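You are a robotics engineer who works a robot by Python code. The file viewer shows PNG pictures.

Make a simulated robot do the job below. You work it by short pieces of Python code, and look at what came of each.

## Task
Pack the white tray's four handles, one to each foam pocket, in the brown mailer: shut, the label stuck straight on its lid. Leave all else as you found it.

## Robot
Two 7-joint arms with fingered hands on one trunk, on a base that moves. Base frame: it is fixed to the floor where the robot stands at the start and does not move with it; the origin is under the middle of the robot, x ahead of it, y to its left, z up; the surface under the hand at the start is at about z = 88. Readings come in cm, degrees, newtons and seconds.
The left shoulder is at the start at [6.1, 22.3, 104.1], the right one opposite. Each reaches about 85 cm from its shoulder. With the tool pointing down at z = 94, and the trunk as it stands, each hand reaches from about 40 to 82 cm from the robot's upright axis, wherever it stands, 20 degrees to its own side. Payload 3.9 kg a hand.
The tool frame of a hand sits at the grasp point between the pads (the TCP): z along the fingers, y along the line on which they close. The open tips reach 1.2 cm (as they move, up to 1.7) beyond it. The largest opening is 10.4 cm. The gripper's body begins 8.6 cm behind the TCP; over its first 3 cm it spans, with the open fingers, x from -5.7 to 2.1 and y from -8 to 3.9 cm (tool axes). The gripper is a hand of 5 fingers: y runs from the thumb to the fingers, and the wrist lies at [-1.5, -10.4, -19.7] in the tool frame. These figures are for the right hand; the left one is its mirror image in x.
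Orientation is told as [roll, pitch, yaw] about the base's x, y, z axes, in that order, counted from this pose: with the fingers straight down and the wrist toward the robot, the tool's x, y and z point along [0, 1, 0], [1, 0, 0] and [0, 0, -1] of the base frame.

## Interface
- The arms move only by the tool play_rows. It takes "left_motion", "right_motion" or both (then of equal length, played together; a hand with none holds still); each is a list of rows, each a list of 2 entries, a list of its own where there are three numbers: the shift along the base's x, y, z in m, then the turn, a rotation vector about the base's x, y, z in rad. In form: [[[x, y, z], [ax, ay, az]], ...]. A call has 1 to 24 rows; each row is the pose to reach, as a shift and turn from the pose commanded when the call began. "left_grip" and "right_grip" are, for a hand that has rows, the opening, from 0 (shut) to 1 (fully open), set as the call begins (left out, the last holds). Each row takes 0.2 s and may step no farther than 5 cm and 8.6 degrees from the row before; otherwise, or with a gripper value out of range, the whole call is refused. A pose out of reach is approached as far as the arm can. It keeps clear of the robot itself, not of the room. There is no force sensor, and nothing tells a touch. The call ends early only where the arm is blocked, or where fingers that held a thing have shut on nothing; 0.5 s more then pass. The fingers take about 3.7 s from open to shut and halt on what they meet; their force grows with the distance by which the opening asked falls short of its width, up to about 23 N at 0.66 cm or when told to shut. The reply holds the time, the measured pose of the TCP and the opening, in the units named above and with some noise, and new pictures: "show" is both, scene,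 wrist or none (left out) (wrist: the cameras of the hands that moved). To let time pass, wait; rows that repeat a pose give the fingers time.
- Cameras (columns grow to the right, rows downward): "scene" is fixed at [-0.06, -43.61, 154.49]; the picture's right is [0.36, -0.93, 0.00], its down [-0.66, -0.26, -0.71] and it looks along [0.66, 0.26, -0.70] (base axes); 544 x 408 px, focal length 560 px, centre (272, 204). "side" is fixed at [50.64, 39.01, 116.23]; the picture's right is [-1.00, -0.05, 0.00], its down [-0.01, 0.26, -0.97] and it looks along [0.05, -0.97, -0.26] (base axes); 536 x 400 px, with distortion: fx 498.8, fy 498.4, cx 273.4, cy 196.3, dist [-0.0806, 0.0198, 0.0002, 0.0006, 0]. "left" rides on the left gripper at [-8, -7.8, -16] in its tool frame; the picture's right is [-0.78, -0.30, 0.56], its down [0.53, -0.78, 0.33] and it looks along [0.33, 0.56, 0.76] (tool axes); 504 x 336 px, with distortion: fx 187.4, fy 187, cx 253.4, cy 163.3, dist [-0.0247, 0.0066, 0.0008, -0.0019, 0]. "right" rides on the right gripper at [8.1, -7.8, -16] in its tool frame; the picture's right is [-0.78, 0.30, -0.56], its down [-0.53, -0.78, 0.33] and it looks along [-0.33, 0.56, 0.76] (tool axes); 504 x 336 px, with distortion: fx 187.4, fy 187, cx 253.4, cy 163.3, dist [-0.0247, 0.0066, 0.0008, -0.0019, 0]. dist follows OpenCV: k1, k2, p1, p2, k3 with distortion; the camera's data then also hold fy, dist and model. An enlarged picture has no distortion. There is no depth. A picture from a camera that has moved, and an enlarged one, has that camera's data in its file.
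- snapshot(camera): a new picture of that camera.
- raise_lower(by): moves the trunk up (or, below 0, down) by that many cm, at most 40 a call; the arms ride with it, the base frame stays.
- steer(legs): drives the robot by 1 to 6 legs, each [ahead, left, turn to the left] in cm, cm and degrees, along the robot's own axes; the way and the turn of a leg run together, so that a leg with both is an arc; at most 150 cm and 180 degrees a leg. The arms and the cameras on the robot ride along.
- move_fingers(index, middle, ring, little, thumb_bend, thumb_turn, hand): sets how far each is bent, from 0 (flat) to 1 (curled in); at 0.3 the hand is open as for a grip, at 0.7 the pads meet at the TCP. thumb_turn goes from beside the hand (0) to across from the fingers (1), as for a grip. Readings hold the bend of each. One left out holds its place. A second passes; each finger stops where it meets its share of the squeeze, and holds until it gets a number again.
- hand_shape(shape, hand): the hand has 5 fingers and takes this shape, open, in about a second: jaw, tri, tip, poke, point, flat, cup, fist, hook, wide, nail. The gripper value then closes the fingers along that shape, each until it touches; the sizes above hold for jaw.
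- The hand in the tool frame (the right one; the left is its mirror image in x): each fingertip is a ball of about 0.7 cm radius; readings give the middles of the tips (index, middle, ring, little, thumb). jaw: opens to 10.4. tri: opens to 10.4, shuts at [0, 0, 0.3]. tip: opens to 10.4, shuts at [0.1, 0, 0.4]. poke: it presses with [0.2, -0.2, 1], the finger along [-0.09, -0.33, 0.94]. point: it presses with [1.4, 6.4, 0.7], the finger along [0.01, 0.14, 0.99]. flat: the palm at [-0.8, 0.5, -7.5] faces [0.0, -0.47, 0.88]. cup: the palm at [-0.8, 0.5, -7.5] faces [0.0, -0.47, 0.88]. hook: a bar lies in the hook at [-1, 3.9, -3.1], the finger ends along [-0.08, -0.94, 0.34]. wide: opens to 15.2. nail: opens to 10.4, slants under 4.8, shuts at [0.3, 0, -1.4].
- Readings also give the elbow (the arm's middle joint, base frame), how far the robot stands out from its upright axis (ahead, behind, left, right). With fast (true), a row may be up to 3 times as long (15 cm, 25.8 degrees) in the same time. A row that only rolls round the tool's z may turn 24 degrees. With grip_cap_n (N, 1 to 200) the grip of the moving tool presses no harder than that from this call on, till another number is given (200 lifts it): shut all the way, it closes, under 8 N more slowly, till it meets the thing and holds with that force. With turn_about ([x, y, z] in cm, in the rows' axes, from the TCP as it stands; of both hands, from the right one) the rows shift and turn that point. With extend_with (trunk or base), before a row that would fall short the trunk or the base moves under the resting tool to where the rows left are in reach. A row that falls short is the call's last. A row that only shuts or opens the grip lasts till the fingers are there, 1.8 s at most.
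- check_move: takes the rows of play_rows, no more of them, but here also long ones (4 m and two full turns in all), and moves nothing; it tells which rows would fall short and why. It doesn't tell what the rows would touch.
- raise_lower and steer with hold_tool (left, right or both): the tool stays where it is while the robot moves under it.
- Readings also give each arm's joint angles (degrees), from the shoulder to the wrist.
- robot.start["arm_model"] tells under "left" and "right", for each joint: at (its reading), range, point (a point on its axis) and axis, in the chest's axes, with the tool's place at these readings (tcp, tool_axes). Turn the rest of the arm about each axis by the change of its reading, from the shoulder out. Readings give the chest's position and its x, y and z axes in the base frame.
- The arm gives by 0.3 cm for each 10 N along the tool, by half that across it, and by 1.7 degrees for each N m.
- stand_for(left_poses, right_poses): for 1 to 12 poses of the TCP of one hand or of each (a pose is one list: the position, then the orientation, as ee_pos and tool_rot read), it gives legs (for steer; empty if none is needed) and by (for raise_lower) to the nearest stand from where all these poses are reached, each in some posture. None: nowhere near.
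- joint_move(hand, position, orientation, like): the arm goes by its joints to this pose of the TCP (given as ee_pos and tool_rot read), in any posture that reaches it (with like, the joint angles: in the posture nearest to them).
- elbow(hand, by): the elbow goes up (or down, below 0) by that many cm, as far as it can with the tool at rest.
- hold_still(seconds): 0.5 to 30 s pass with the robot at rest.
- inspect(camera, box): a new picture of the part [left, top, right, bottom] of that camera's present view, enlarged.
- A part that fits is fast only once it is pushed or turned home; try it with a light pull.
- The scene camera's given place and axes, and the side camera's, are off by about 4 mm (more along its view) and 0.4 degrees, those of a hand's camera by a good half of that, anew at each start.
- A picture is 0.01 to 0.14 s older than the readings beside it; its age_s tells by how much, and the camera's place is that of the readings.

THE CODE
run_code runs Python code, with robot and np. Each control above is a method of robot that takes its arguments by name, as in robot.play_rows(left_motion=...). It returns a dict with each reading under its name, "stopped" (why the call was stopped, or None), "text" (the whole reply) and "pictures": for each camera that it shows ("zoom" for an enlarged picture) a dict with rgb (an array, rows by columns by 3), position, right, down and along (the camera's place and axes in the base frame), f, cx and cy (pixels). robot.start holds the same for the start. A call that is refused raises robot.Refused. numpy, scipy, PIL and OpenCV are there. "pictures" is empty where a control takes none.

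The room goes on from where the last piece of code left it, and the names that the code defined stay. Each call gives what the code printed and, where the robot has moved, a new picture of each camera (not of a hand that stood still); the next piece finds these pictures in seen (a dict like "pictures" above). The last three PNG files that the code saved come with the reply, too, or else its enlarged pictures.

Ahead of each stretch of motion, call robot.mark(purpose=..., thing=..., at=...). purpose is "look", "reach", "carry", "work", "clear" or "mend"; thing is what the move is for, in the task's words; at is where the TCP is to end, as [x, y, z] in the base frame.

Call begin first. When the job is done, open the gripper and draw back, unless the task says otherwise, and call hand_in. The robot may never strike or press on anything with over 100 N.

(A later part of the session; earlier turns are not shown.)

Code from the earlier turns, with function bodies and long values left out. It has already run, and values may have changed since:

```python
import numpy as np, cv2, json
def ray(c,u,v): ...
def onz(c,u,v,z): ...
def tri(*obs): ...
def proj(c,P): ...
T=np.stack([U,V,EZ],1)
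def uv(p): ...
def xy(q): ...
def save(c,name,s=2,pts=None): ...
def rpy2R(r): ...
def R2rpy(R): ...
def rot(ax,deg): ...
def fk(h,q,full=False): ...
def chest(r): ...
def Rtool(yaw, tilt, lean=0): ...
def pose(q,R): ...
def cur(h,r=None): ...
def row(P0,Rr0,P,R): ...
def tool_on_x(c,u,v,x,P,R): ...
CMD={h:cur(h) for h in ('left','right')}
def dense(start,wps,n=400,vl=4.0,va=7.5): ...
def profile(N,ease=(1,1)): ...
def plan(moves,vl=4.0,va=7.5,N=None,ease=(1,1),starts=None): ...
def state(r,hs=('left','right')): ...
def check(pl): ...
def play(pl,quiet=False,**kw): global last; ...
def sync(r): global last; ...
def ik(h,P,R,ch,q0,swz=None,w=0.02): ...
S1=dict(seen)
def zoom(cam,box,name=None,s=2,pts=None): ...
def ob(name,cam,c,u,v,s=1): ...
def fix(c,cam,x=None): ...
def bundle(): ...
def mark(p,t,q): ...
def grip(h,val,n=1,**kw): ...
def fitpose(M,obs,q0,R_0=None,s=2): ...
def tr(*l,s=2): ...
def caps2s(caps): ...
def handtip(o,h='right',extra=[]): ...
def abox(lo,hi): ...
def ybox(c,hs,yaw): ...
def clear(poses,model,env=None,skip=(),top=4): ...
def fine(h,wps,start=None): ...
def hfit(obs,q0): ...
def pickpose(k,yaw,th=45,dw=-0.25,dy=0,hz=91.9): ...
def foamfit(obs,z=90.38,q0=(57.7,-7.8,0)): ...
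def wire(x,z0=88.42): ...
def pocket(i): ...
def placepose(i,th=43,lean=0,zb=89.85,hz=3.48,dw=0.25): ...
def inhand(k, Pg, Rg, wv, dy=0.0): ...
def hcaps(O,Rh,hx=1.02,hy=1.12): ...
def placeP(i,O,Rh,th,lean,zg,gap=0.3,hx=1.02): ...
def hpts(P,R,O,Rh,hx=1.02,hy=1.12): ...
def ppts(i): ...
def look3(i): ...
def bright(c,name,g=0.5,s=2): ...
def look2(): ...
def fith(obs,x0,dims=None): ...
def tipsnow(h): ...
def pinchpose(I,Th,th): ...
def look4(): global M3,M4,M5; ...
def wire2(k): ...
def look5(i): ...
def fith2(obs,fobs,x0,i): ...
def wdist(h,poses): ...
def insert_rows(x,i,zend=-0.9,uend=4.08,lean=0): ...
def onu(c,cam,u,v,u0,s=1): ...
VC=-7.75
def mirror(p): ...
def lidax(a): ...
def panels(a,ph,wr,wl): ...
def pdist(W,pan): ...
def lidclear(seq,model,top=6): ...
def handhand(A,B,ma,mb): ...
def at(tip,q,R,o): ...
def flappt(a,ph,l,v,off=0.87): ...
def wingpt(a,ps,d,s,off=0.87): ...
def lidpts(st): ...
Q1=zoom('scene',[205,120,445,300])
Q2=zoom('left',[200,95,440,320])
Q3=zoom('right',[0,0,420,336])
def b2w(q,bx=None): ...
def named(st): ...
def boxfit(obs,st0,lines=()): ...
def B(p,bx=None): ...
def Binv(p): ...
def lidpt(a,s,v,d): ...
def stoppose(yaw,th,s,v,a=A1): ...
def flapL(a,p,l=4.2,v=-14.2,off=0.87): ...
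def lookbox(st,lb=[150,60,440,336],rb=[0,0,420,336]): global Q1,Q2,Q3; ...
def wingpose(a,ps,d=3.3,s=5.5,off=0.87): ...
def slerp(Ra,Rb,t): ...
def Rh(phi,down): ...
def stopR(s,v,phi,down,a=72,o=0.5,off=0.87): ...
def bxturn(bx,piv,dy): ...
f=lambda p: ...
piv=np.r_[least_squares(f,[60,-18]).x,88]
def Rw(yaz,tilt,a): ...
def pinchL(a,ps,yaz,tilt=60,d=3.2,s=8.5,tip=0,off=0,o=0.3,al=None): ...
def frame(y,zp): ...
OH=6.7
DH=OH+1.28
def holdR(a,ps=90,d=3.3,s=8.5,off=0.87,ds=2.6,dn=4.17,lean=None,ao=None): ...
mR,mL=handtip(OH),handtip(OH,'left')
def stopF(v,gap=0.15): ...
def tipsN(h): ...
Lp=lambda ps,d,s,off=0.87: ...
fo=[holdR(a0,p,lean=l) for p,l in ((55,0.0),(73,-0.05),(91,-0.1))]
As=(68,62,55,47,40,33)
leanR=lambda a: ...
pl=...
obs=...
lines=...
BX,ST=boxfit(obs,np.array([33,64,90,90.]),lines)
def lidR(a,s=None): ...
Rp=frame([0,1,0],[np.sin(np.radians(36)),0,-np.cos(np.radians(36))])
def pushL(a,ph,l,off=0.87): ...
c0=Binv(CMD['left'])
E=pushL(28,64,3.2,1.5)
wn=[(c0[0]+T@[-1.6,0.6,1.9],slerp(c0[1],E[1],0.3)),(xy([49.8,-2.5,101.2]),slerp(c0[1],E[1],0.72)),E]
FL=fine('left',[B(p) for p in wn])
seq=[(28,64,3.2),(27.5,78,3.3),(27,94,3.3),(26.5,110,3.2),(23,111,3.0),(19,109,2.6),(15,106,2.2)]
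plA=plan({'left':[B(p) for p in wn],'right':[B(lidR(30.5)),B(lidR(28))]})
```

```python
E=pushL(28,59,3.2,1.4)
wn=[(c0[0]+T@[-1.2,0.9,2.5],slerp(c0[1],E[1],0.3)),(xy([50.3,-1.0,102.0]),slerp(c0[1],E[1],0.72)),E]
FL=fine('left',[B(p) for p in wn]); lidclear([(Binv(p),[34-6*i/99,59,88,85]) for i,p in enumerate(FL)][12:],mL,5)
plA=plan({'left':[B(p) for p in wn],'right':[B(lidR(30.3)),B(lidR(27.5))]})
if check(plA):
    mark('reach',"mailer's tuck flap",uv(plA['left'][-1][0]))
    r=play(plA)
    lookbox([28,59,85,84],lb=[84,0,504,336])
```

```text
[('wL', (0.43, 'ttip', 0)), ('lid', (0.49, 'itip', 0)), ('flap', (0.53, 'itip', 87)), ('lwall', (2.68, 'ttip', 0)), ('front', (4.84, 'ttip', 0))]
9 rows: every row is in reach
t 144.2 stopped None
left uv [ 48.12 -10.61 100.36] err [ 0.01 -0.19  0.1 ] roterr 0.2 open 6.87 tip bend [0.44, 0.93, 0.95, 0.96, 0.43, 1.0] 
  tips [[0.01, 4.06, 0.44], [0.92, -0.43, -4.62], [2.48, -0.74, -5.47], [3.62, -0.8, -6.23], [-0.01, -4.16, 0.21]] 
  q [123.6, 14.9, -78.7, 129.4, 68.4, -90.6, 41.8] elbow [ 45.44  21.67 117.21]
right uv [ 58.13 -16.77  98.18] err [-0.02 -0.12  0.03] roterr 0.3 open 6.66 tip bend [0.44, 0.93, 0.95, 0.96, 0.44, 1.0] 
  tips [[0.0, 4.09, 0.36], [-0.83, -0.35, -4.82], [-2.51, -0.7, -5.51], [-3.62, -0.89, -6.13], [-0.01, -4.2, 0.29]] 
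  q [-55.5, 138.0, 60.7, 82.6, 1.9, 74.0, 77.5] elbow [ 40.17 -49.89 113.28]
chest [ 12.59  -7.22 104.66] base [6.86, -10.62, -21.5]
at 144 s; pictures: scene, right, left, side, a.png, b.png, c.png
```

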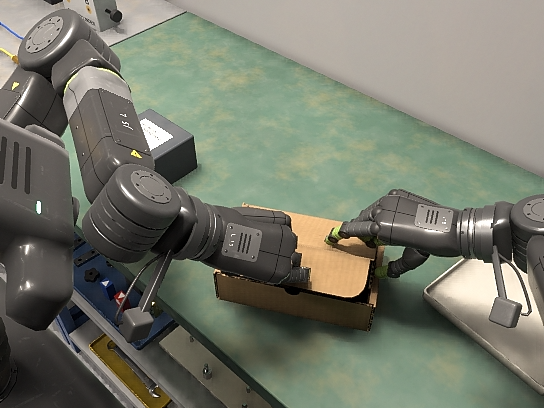

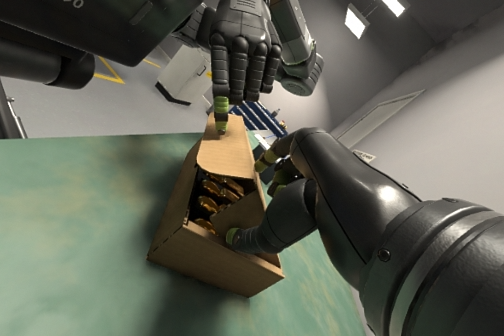

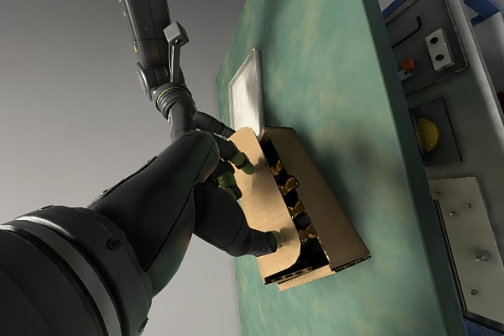

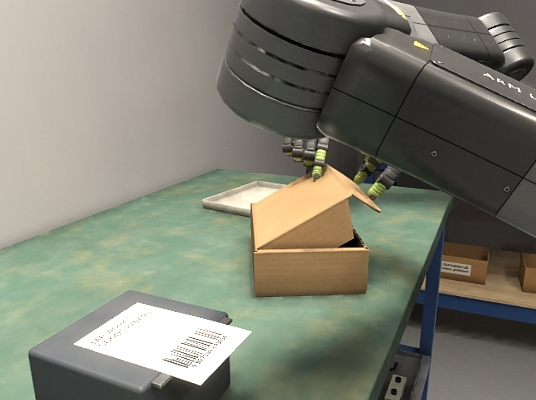

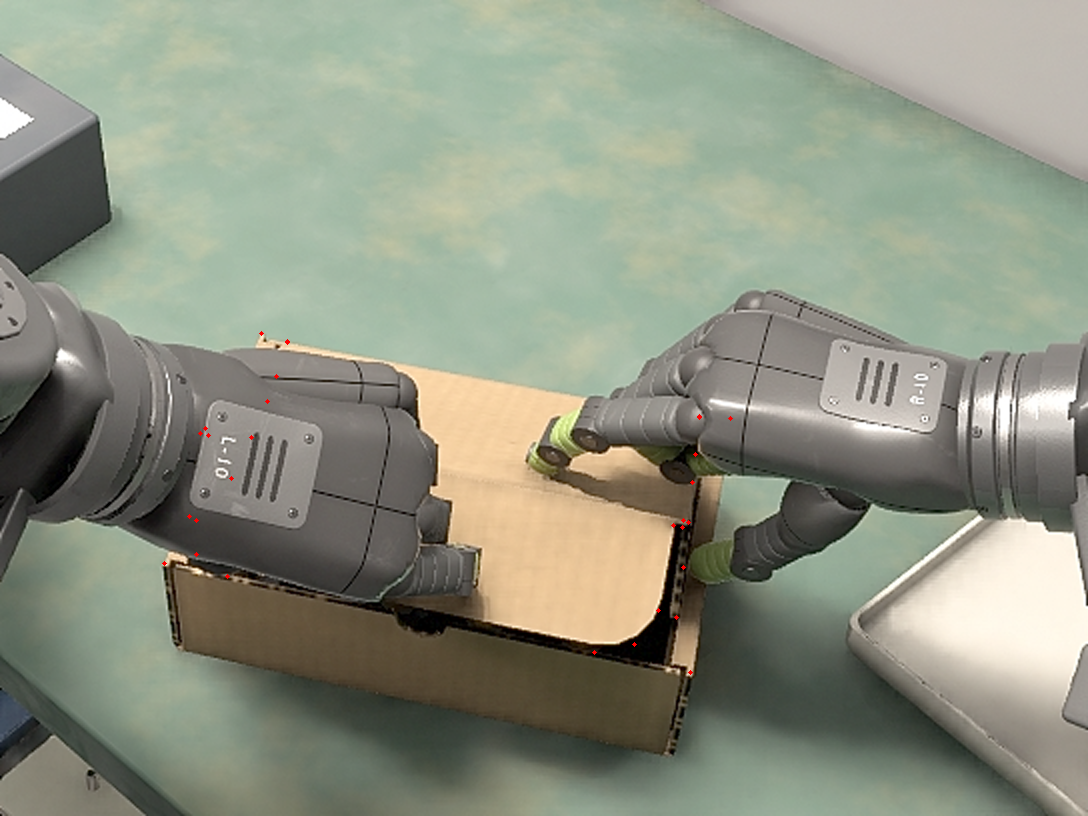

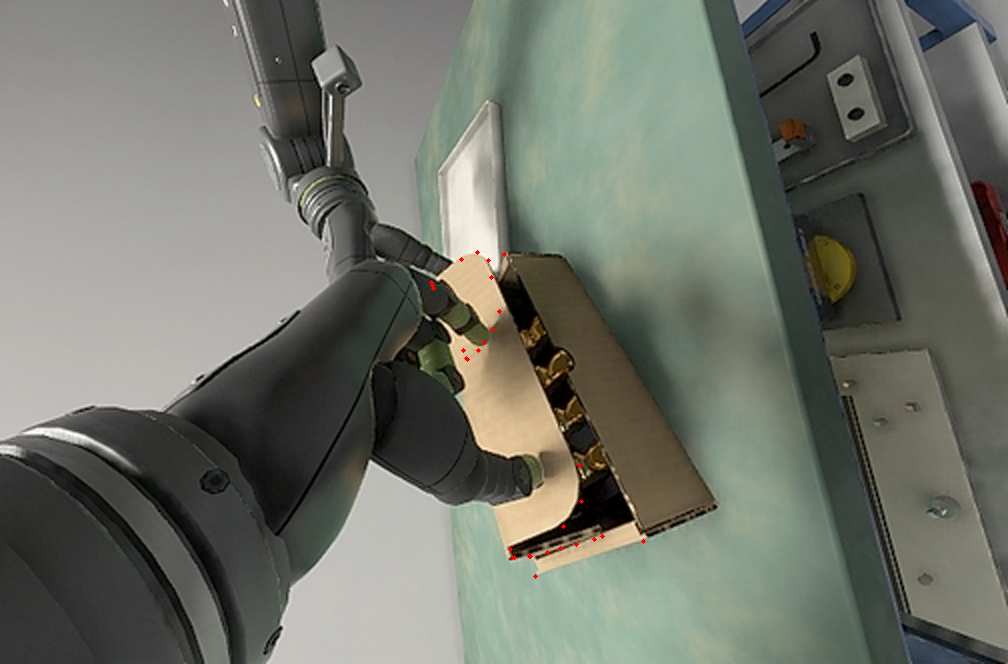

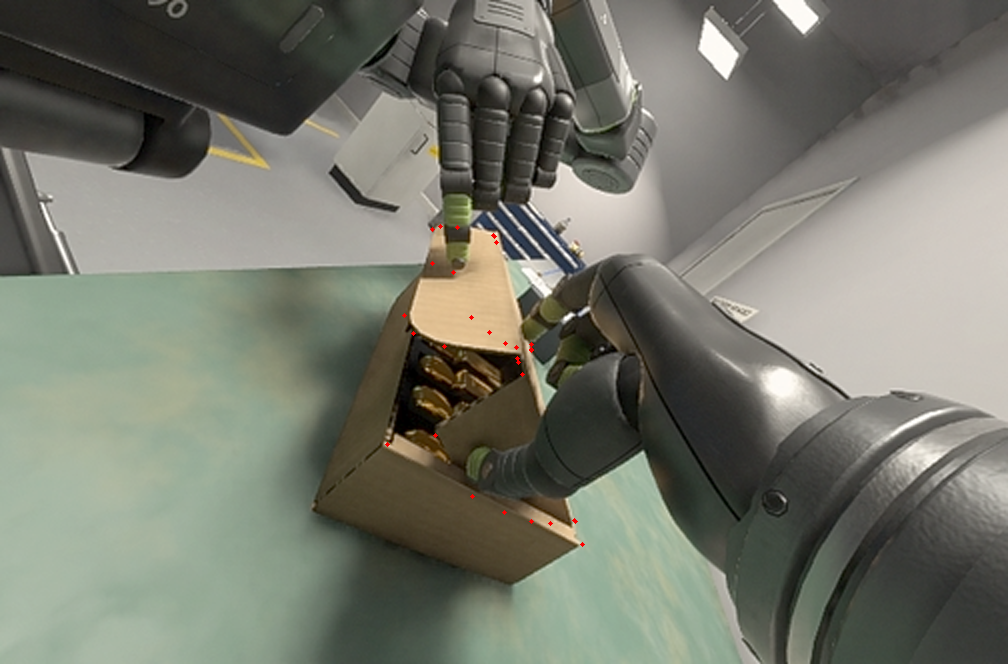

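```python
seq1=[(28,59,3.2),(28,76,3.3),(27.5,93,3.3),(27,110,3.2)]
pl=plan({'left':[B(pushL(*s)) for s in seq1],'right':[B(lidR(26.3))]},vl=0.8)
if check(pl):
    mark('work',"mailer's tuck flap",uv(pl['left'][-1][0]))
    r=play(pl)
    def look_s(st,rb=[130,80,330,300]):
        global S1,S2,S3
        N=named(st); pts=xy(b2w([N[k] for k in ('FLt','FRt','BLt','BRt','lidL','lidR','fL','fR','FLb','FRb')]))
        S1=zoom('side',[235,150,415,305]); S2=zoom('left',[180,90,420,310]); S3=zoom('right',rb)
        for z,cam,nm in ((S1,'side','a.png'),(S2,'left','b.png'),(S3,'right','c.png')):
            d=fix(z,cam); d['rgb']=(255*(d['rgb']/255.)**0.7).astype(np.uint8); save(d,nm,2,[p for p in pts if (p-d['position'])@d['along']>2])
    look_s([27,109,85,84])
```

```text
6 rows: every row is in reach
t 146.6 stopped None
left uv [49.82 -9.54 97.58] err [-0.14 -0.1   0.15] roterr 0.2 open 6.76 tip bend [0.44, 0.93, 0.95, 0.96, 0.43, 1.0] 
  tips [[0.01, 4.06, 0.44], [0.92, -0.43, -4.62], [2.48, -0.74, -5.47], [3.62, -0.8, -6.23], [-0.04, -4.11, 0.31]] 
  q [119.8, 17.7, -82.5, 130.6, 63.0, -88.1, 40.6] elbow [ 46.27  23.39 114.92]
right uv [ 58.05 -16.6   98.14] err [0.01 0.17 0.08] roterr 0.0 open 6.63 tip bend [0.44, 0.93, 0.95, 0.96, 0.44, 1.0] 
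  tips [[0.0, 4.09, 0.36], [-0.83, -0.35, -4.82], [-2.51, -0.7, -5.51], [-3.62, -0.89, -6.13], [-0.01, -4.2, 0.29]] 
  q [-54.8, 138.5, 60.2, 82.8, 1.2, 73.6, 77.9] elbow [ 40.31 -49.6  113.92]
chest [ 12.51  -7.27 104.77] base [6.86, -10.62, -21.5]
at 147 s; pictures: scene, left, side, a.png, b.png, c.png
```

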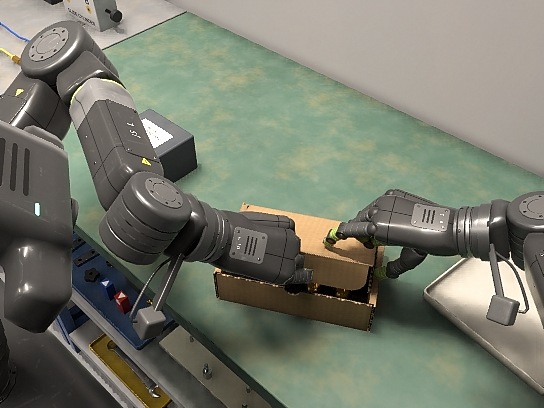

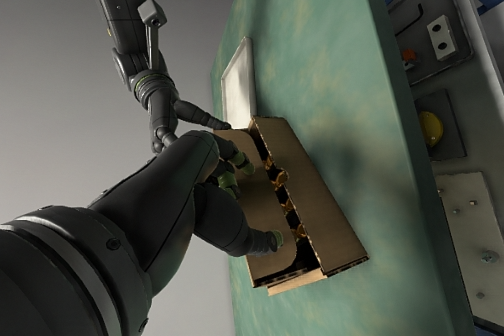

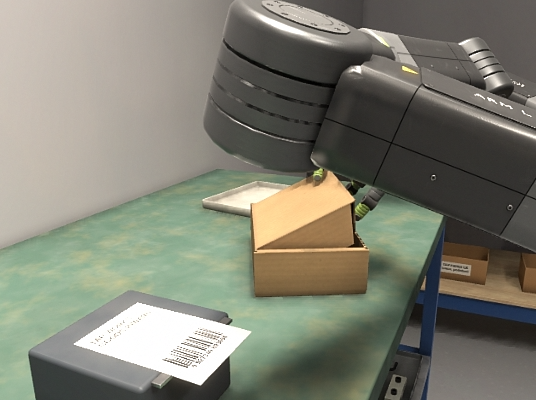

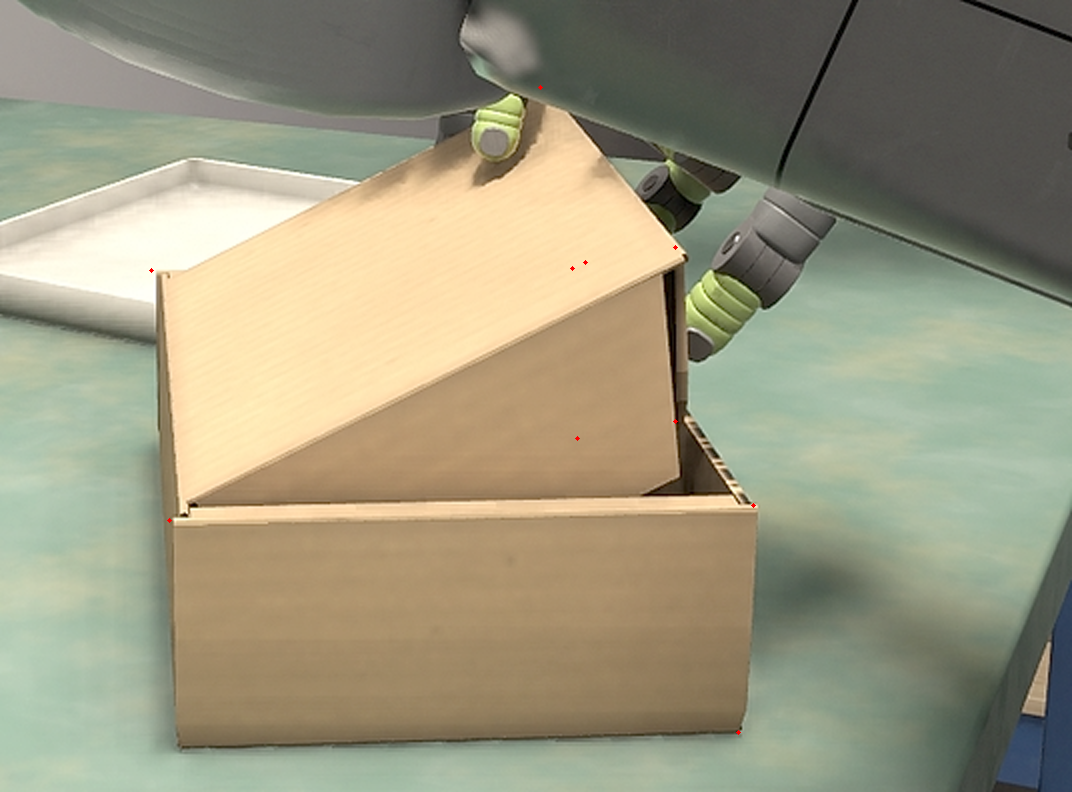

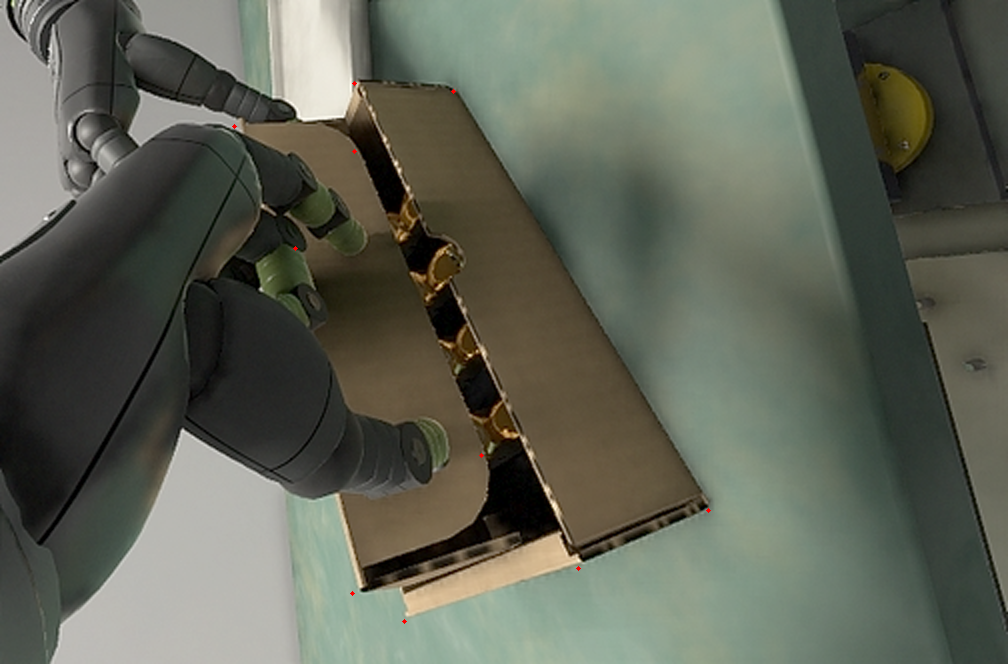

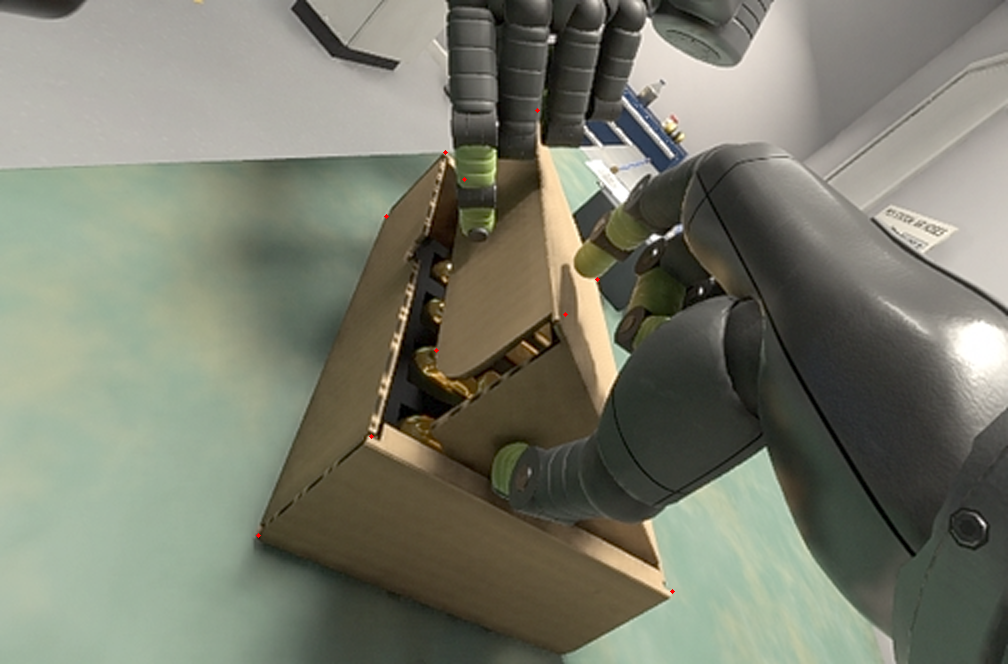

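```python
seq2=[(23,111,3.0),(19,109,2.6),(15,105,2.15)]
pl=plan({'left':[B(pushL(*s)) for s in seq2],'right':[B(lidR(a)) for a in (22.3,18.3,14.3)]},vl=0.8)
if check(pl):
    mark('work',"mailer's tuck flap",uv(pl['left'][-1][0]))
    r=play(pl)
    look_s([15,104,85,84])
```

```text
4 rows: every row is in reach
t 147.9 stopped None
left uv [49.28 -9.95 95.65] err [-0.13 -0.22 -0.06] roterr 0.4 open 6.46 tip bend [0.44, 0.93, 0.95, 0.96, 0.45, 1.0] 
  tips [[-0.1, 3.96, 0.41], [0.92, -0.43, -4.62], [2.48, -0.74, -5.47], [3.62, -0.8, -6.23], [-0.1, -4.1, 0.25]] 
  q [118.1, 16.5, -85.3, 132.2, 59.7, -88.0, 43.5] elbow [ 46.18  22.66 114.45]
right uv [ 57.16 -17.7   97.25] err [0.14 0.01 0.26] roterr 0.8 open 6.95 tip bend [0.42, 0.93, 0.95, 0.96, 0.44, 1.0] 
  tips [[-0.13, 4.35, 0.41], [-0.83, -0.35, -4.82], [-2.51, -0.7, -5.51], [-3.62, -0.89, -6.13], [-0.01, -4.2, 0.29]] 
  q [-46.0, 139.2, 54.6, 89.8, -8.6, 67.8, 82.4] elbow [ 38.66 -49.65 117.79]
chest [ 12.36  -7.32 105.06] base [6.87, -10.62, -21.5]
at 148 s; pictures: scene, right, left, side, a.png, b.png, c.png
```

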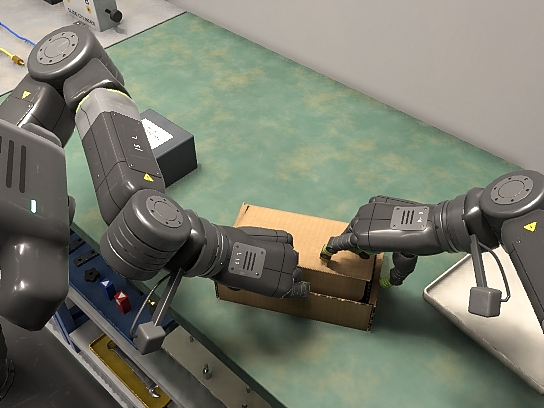

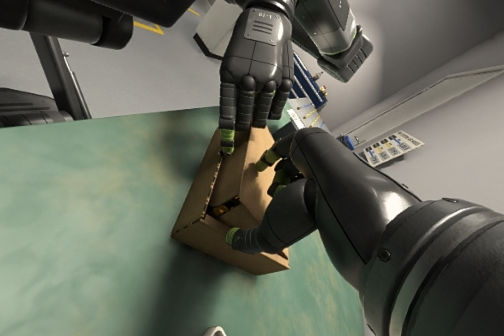

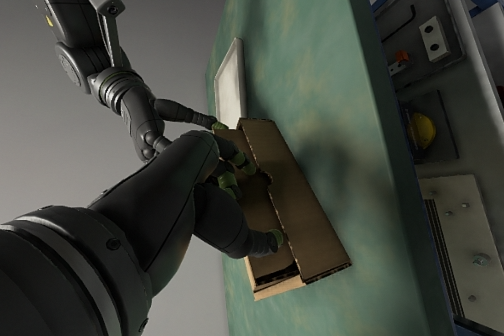

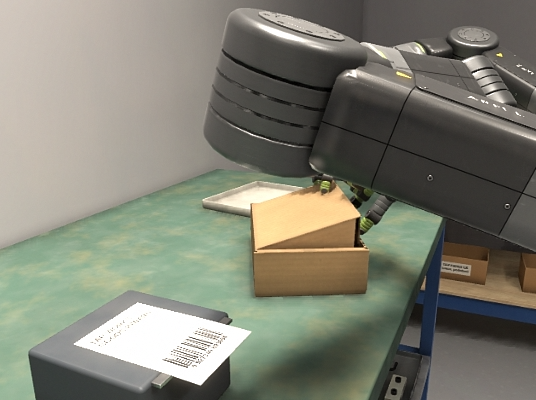

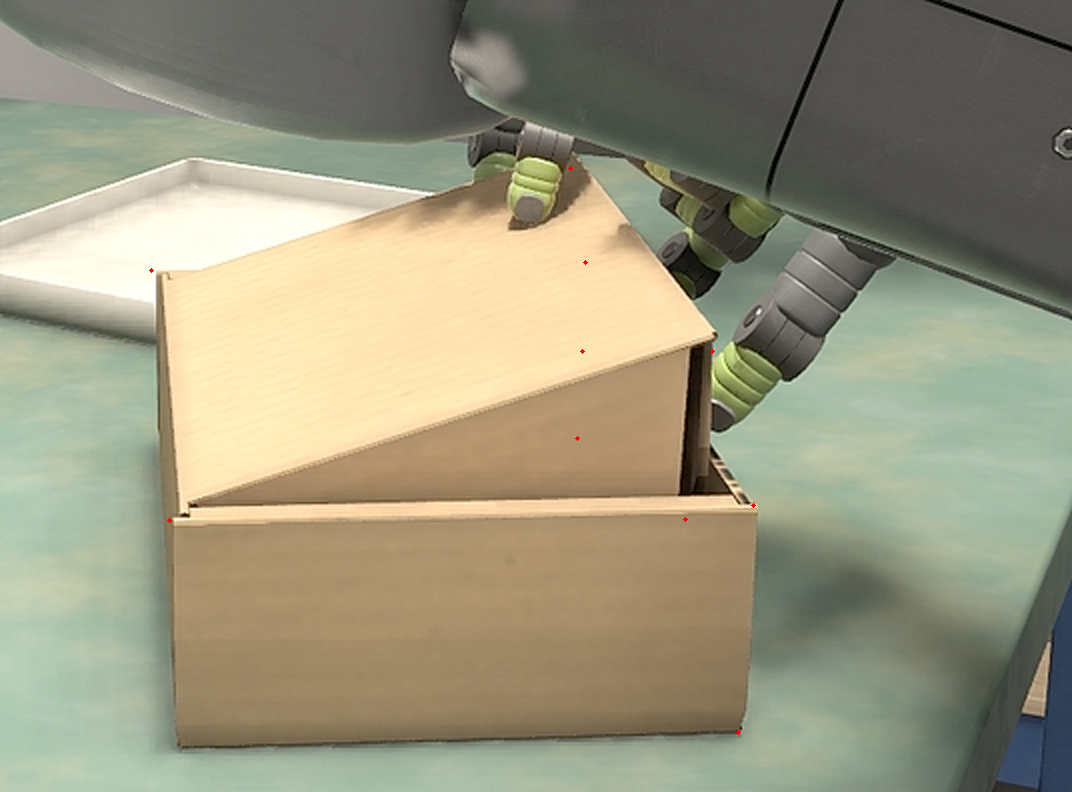

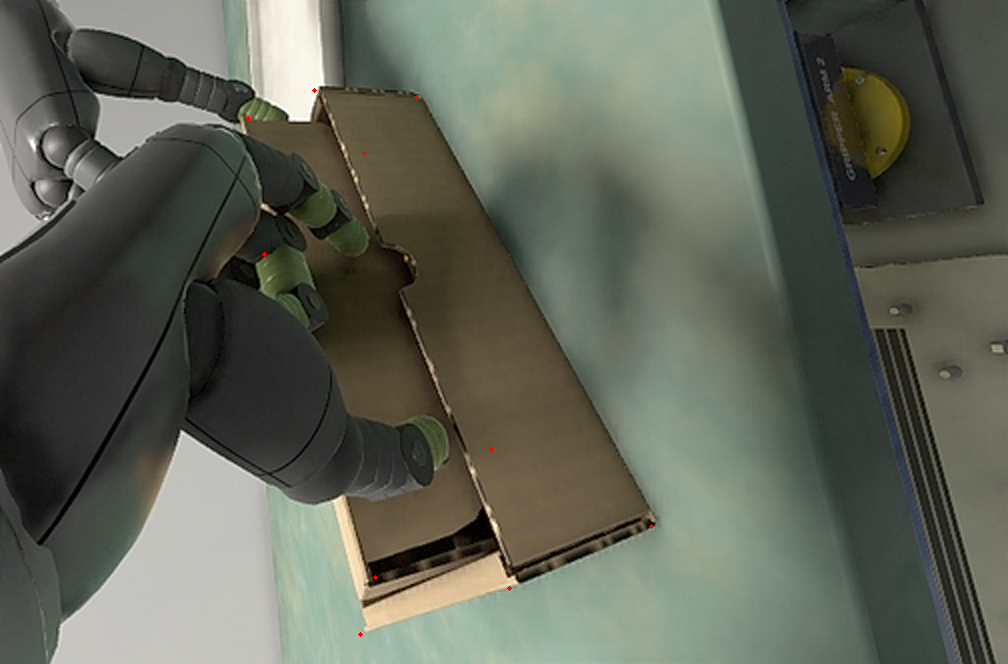

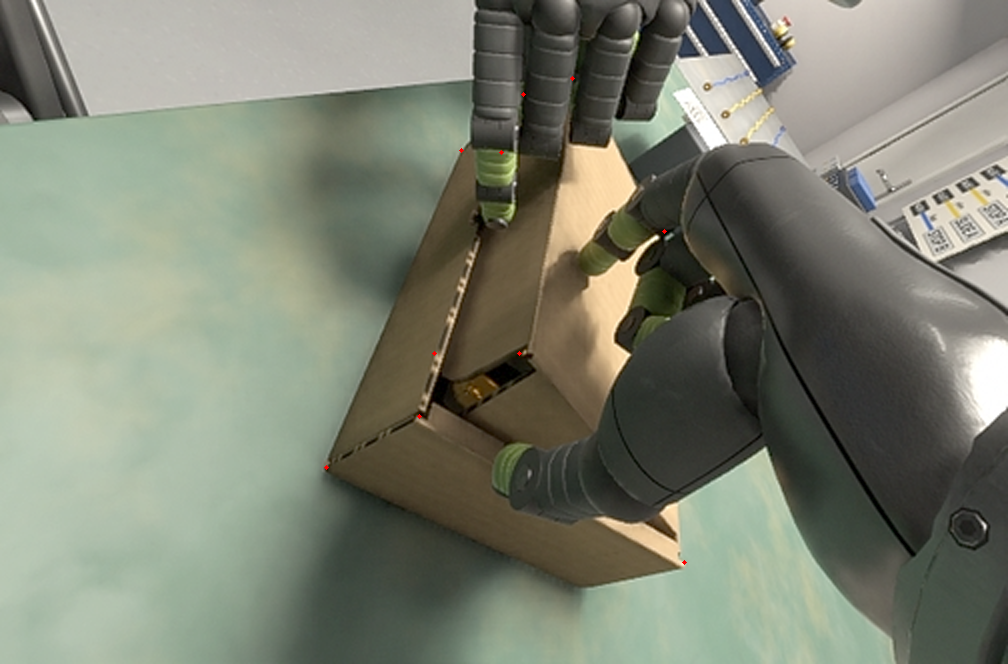

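```python
c0=Binv(CMD['left']); print(uv(c0[0]))
wn=[(c0[0]+T@[-1.1,0.1,-0.1],c0[1]),(xy([48.9,-4.2,94.2]),c0[1]),(xy([49.0,-3.2,92.7]),c0[1])]
pl=plan({'left':[B(p) for p in wn],'right':[B(lidR(a)) for a in (11,7,3,-1.5)]},vl=0.9)
lidclear([(Binv(p),[8,98,85,85]) for p in pl['left']],mL,3); lidclear([(Binv(pl['right'][-1]),[0,90,85,85])],mR,4)
handhand(pl['right'],pl['left'],mR,mL)
if check(pl):
    mark('work',"mailer's lid",uv(pl['right'][-1][0]))
    r=play(pl)
    look_s([0,90,85,84])
```

```text
[50.1  -5.15 95.71]
[('flap', (0.09, 'itip', 0)), ('lid', (0.26, 'itip', 0)), ('front', (0.4, 'itip', 6))]
[('lid', (-0.32, 'itip', 0)), ('flap', (0.62, 'itip', 0)), ('front', (0.81, 'itip', 0)), ('rwall', (1.03, 'ttip', 0))]
hand-hand (2.7, 'iprox', 'curl', 0)
7 rows: every row is in reach
t 149.8 stopped None
left uv [47.67 -8.55 92.74] err [ 0.15 -0.03  0.04] roterr 0.2 open 7.04 tip bend [0.44, 0.93, 0.95, 0.96, 0.42, 1.0] 
  tips [[-0.01, 4.1, 0.41], [0.92, -0.43, -4.62], [2.48, -0.74, -5.47], [3.62, -0.8, -6.23], [-0.05, -4.06, 0.32]] 
  q [116.0, 16.6, -88.1, 137.9, 55.5, -90.3, 48.7] elbow [ 46.65  22.6  112.83]
right uv [ 56.14 -18.2   95.34] err [0.05 0.04 0.02] roterr 0.1 open 6.8 tip bend [0.45, 0.93, 0.95, 0.96, 0.44, 1.0] 
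  tips [[0.01, 3.86, 0.44], [-0.83, -0.35, -4.82], [-2.51, -0.7, -5.51], [-3.62, -0.89, -6.13], [-0.01, -4.2, 0.29]] 
  q [-38.8, 142.2, 54.9, 99.8, -29.5, 61.7, 96.6] elbow [ 37.9  -48.06 120.91]
chest [ 12.42  -7.38 104.66] base [6.86, -10.62, -21.5]
at 150 s; pictures: scene, right, left, side, a.png, b.png, c.png
```

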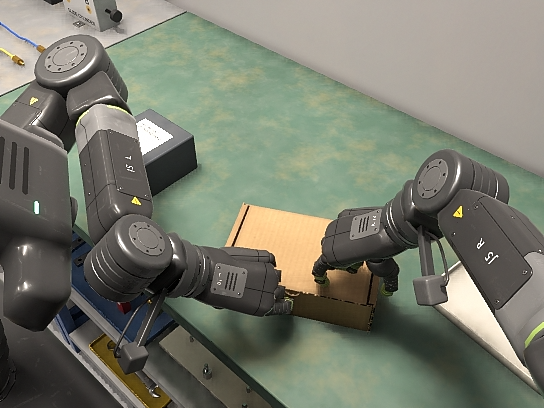

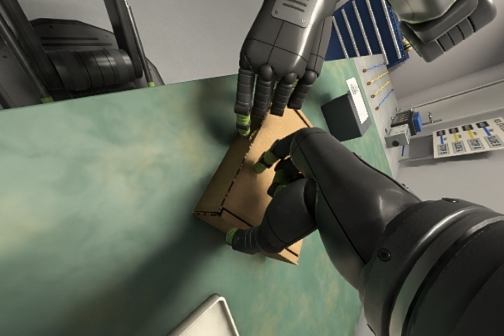

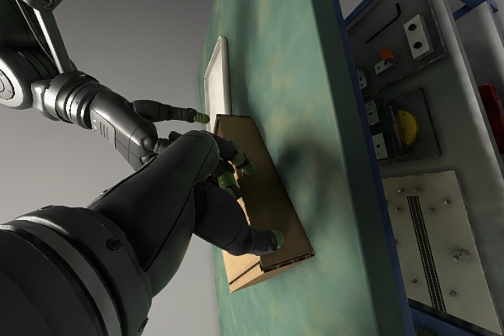

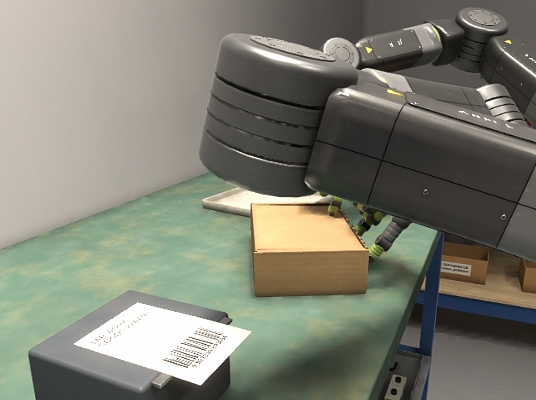

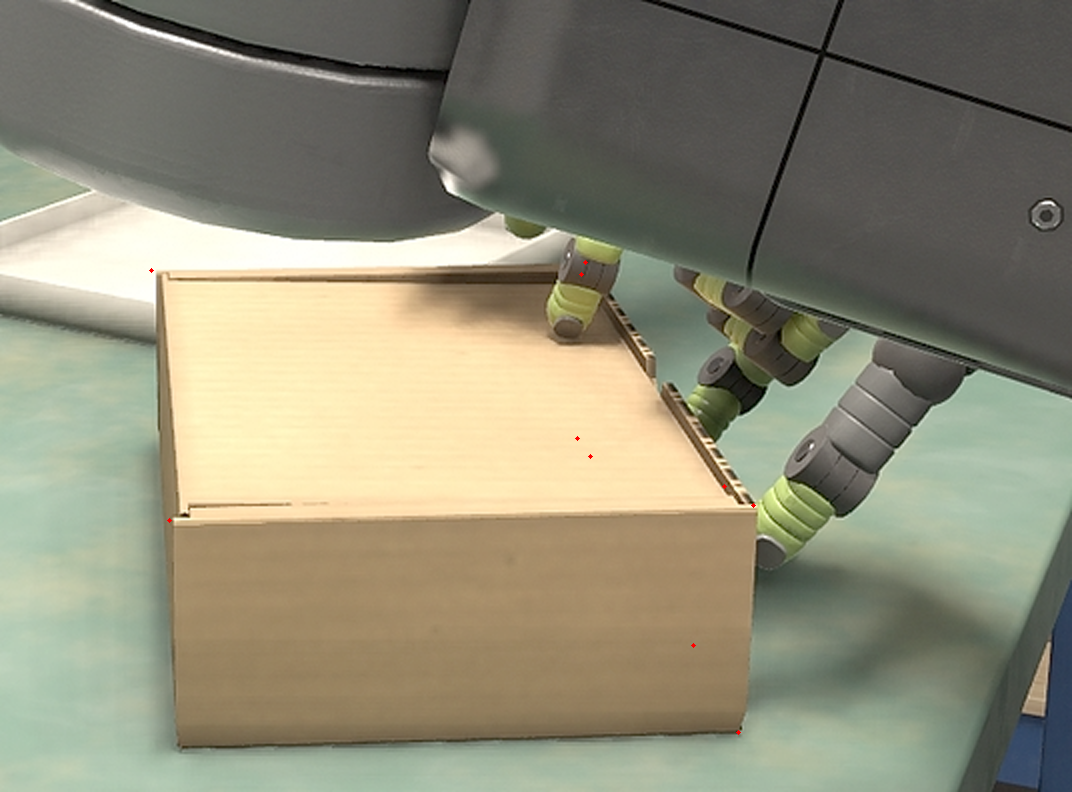

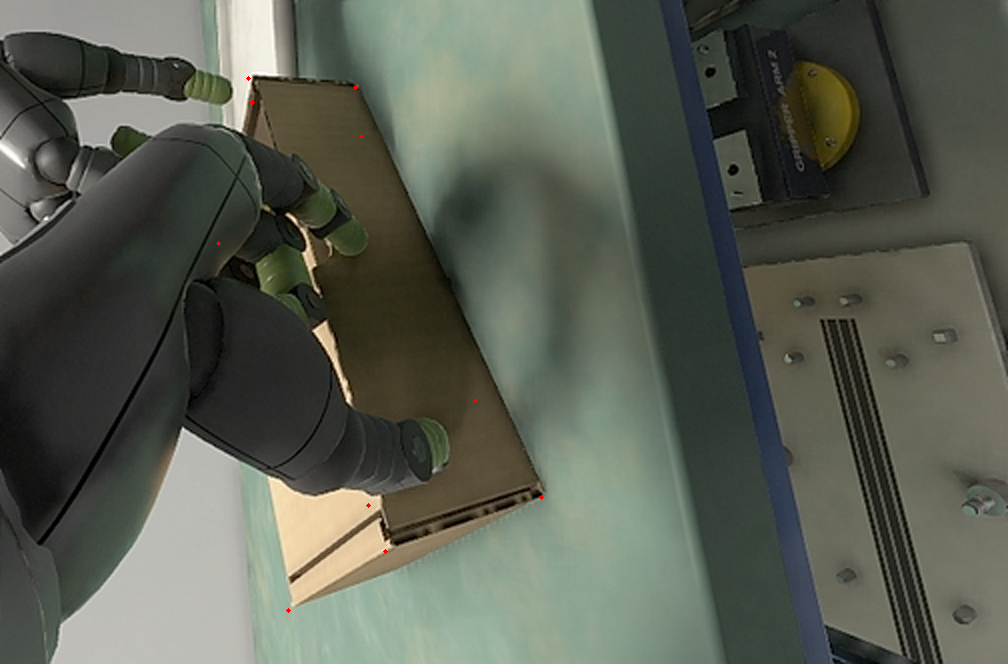

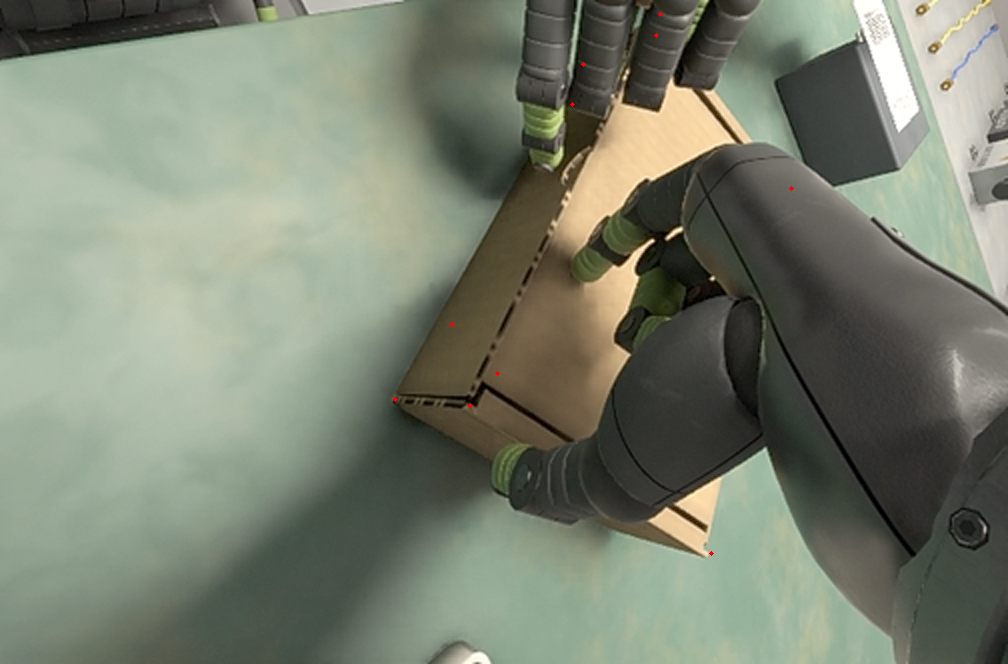

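```python
BX28=BX.copy(); BXn=bxturn(BX28,piv,-16); print(BXn)
def pw(lean,u=49.6): return mirror(at(0,np.array([u,VC-4.9,92.4]),frame([0,1,0],[np.sin(np.radians(lean)),0,-np.cos(np.radians(lean))]),OH))
wl=[B(pw(33))]+[B(pw(33-0.8*d),bxturn(BX28,piv,-d)) for d in (5,10,16)]
r0=CMD['right']; wr=[(r0[0]+[0,0,2.2],r0[1]),(r0[0]+T@[3,-3,5],r0[1]),(r0[0]+T@[5.5,-5,6],r0[1])]
pl=plan({'left':wl,'right':wr},vl=1.3)
lidclear([(pw(20),[0,90,85,85])],mL,3); handhand(pl['right'],pl['left'],mR,mL); print(wdist('left',wl))
if check(pl):
    mark('mend',"brown mailer",uv(pl['left'][-1][0]))
    r=play(pl); BX=BXn
    lookbox([0,90,85,85],lb=[84,0,504,336])
```

```text
[ 2.75 -0.46 11.91]
[('front', (0.01, 'itip', 0)), ('flap', (0.26, 'itip', 0)), ('lid', (0.69, 'ttip', 0))]
hand-hand (3.4, 'iprox', 'curl', 0)
[27. 27. 28. 31.]
10 rows: every row is in reach
t 152.2 stopped None
left uv [51.44 -4.97 92.77] err [0.05 0.07 0.06] roterr 0.1 open 6.68 tip bend [0.44, 0.93, 0.95, 0.96, 0.45, 1.0] 
  tips [[0.04, 3.96, 0.41], [0.92, -0.43, -4.62], [2.48, -0.74, -5.47], [3.62, -0.8, -6.23], [-0.05, -4.06, 0.32]] 
  q [109.5, 38.6, -82.9, 129.0, 76.7, -63.1, 11.7] elbow [ 42.53  33.97 108.95]
right uv [ 61.53 -23.04 101.34] err [-0.06  0.2   0.02] roterr 0.3 open 6.81 tip bend [0.44, 0.93, 0.95, 0.96, 0.44, 1.0] 
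  tips [[-0.03, 4.06, 0.35], [-0.83, -0.35, -4.82], [-2.51, -0.7, -5.51], [-3.62, -0.89, -6.13], [-0.01, -4.2, 0.29]] 
  q [-39.2, 143.7, 56.9, 80.4, -26.4, 78.5, 89.3] elbow [ 38.13 -47.57 121.14]
chest [ 12.39  -7.29 104.81] base [6.86, -10.62, -21.5]
at 152 s; pictures: scene, right, left, side, a.png, b.png, c.png
```

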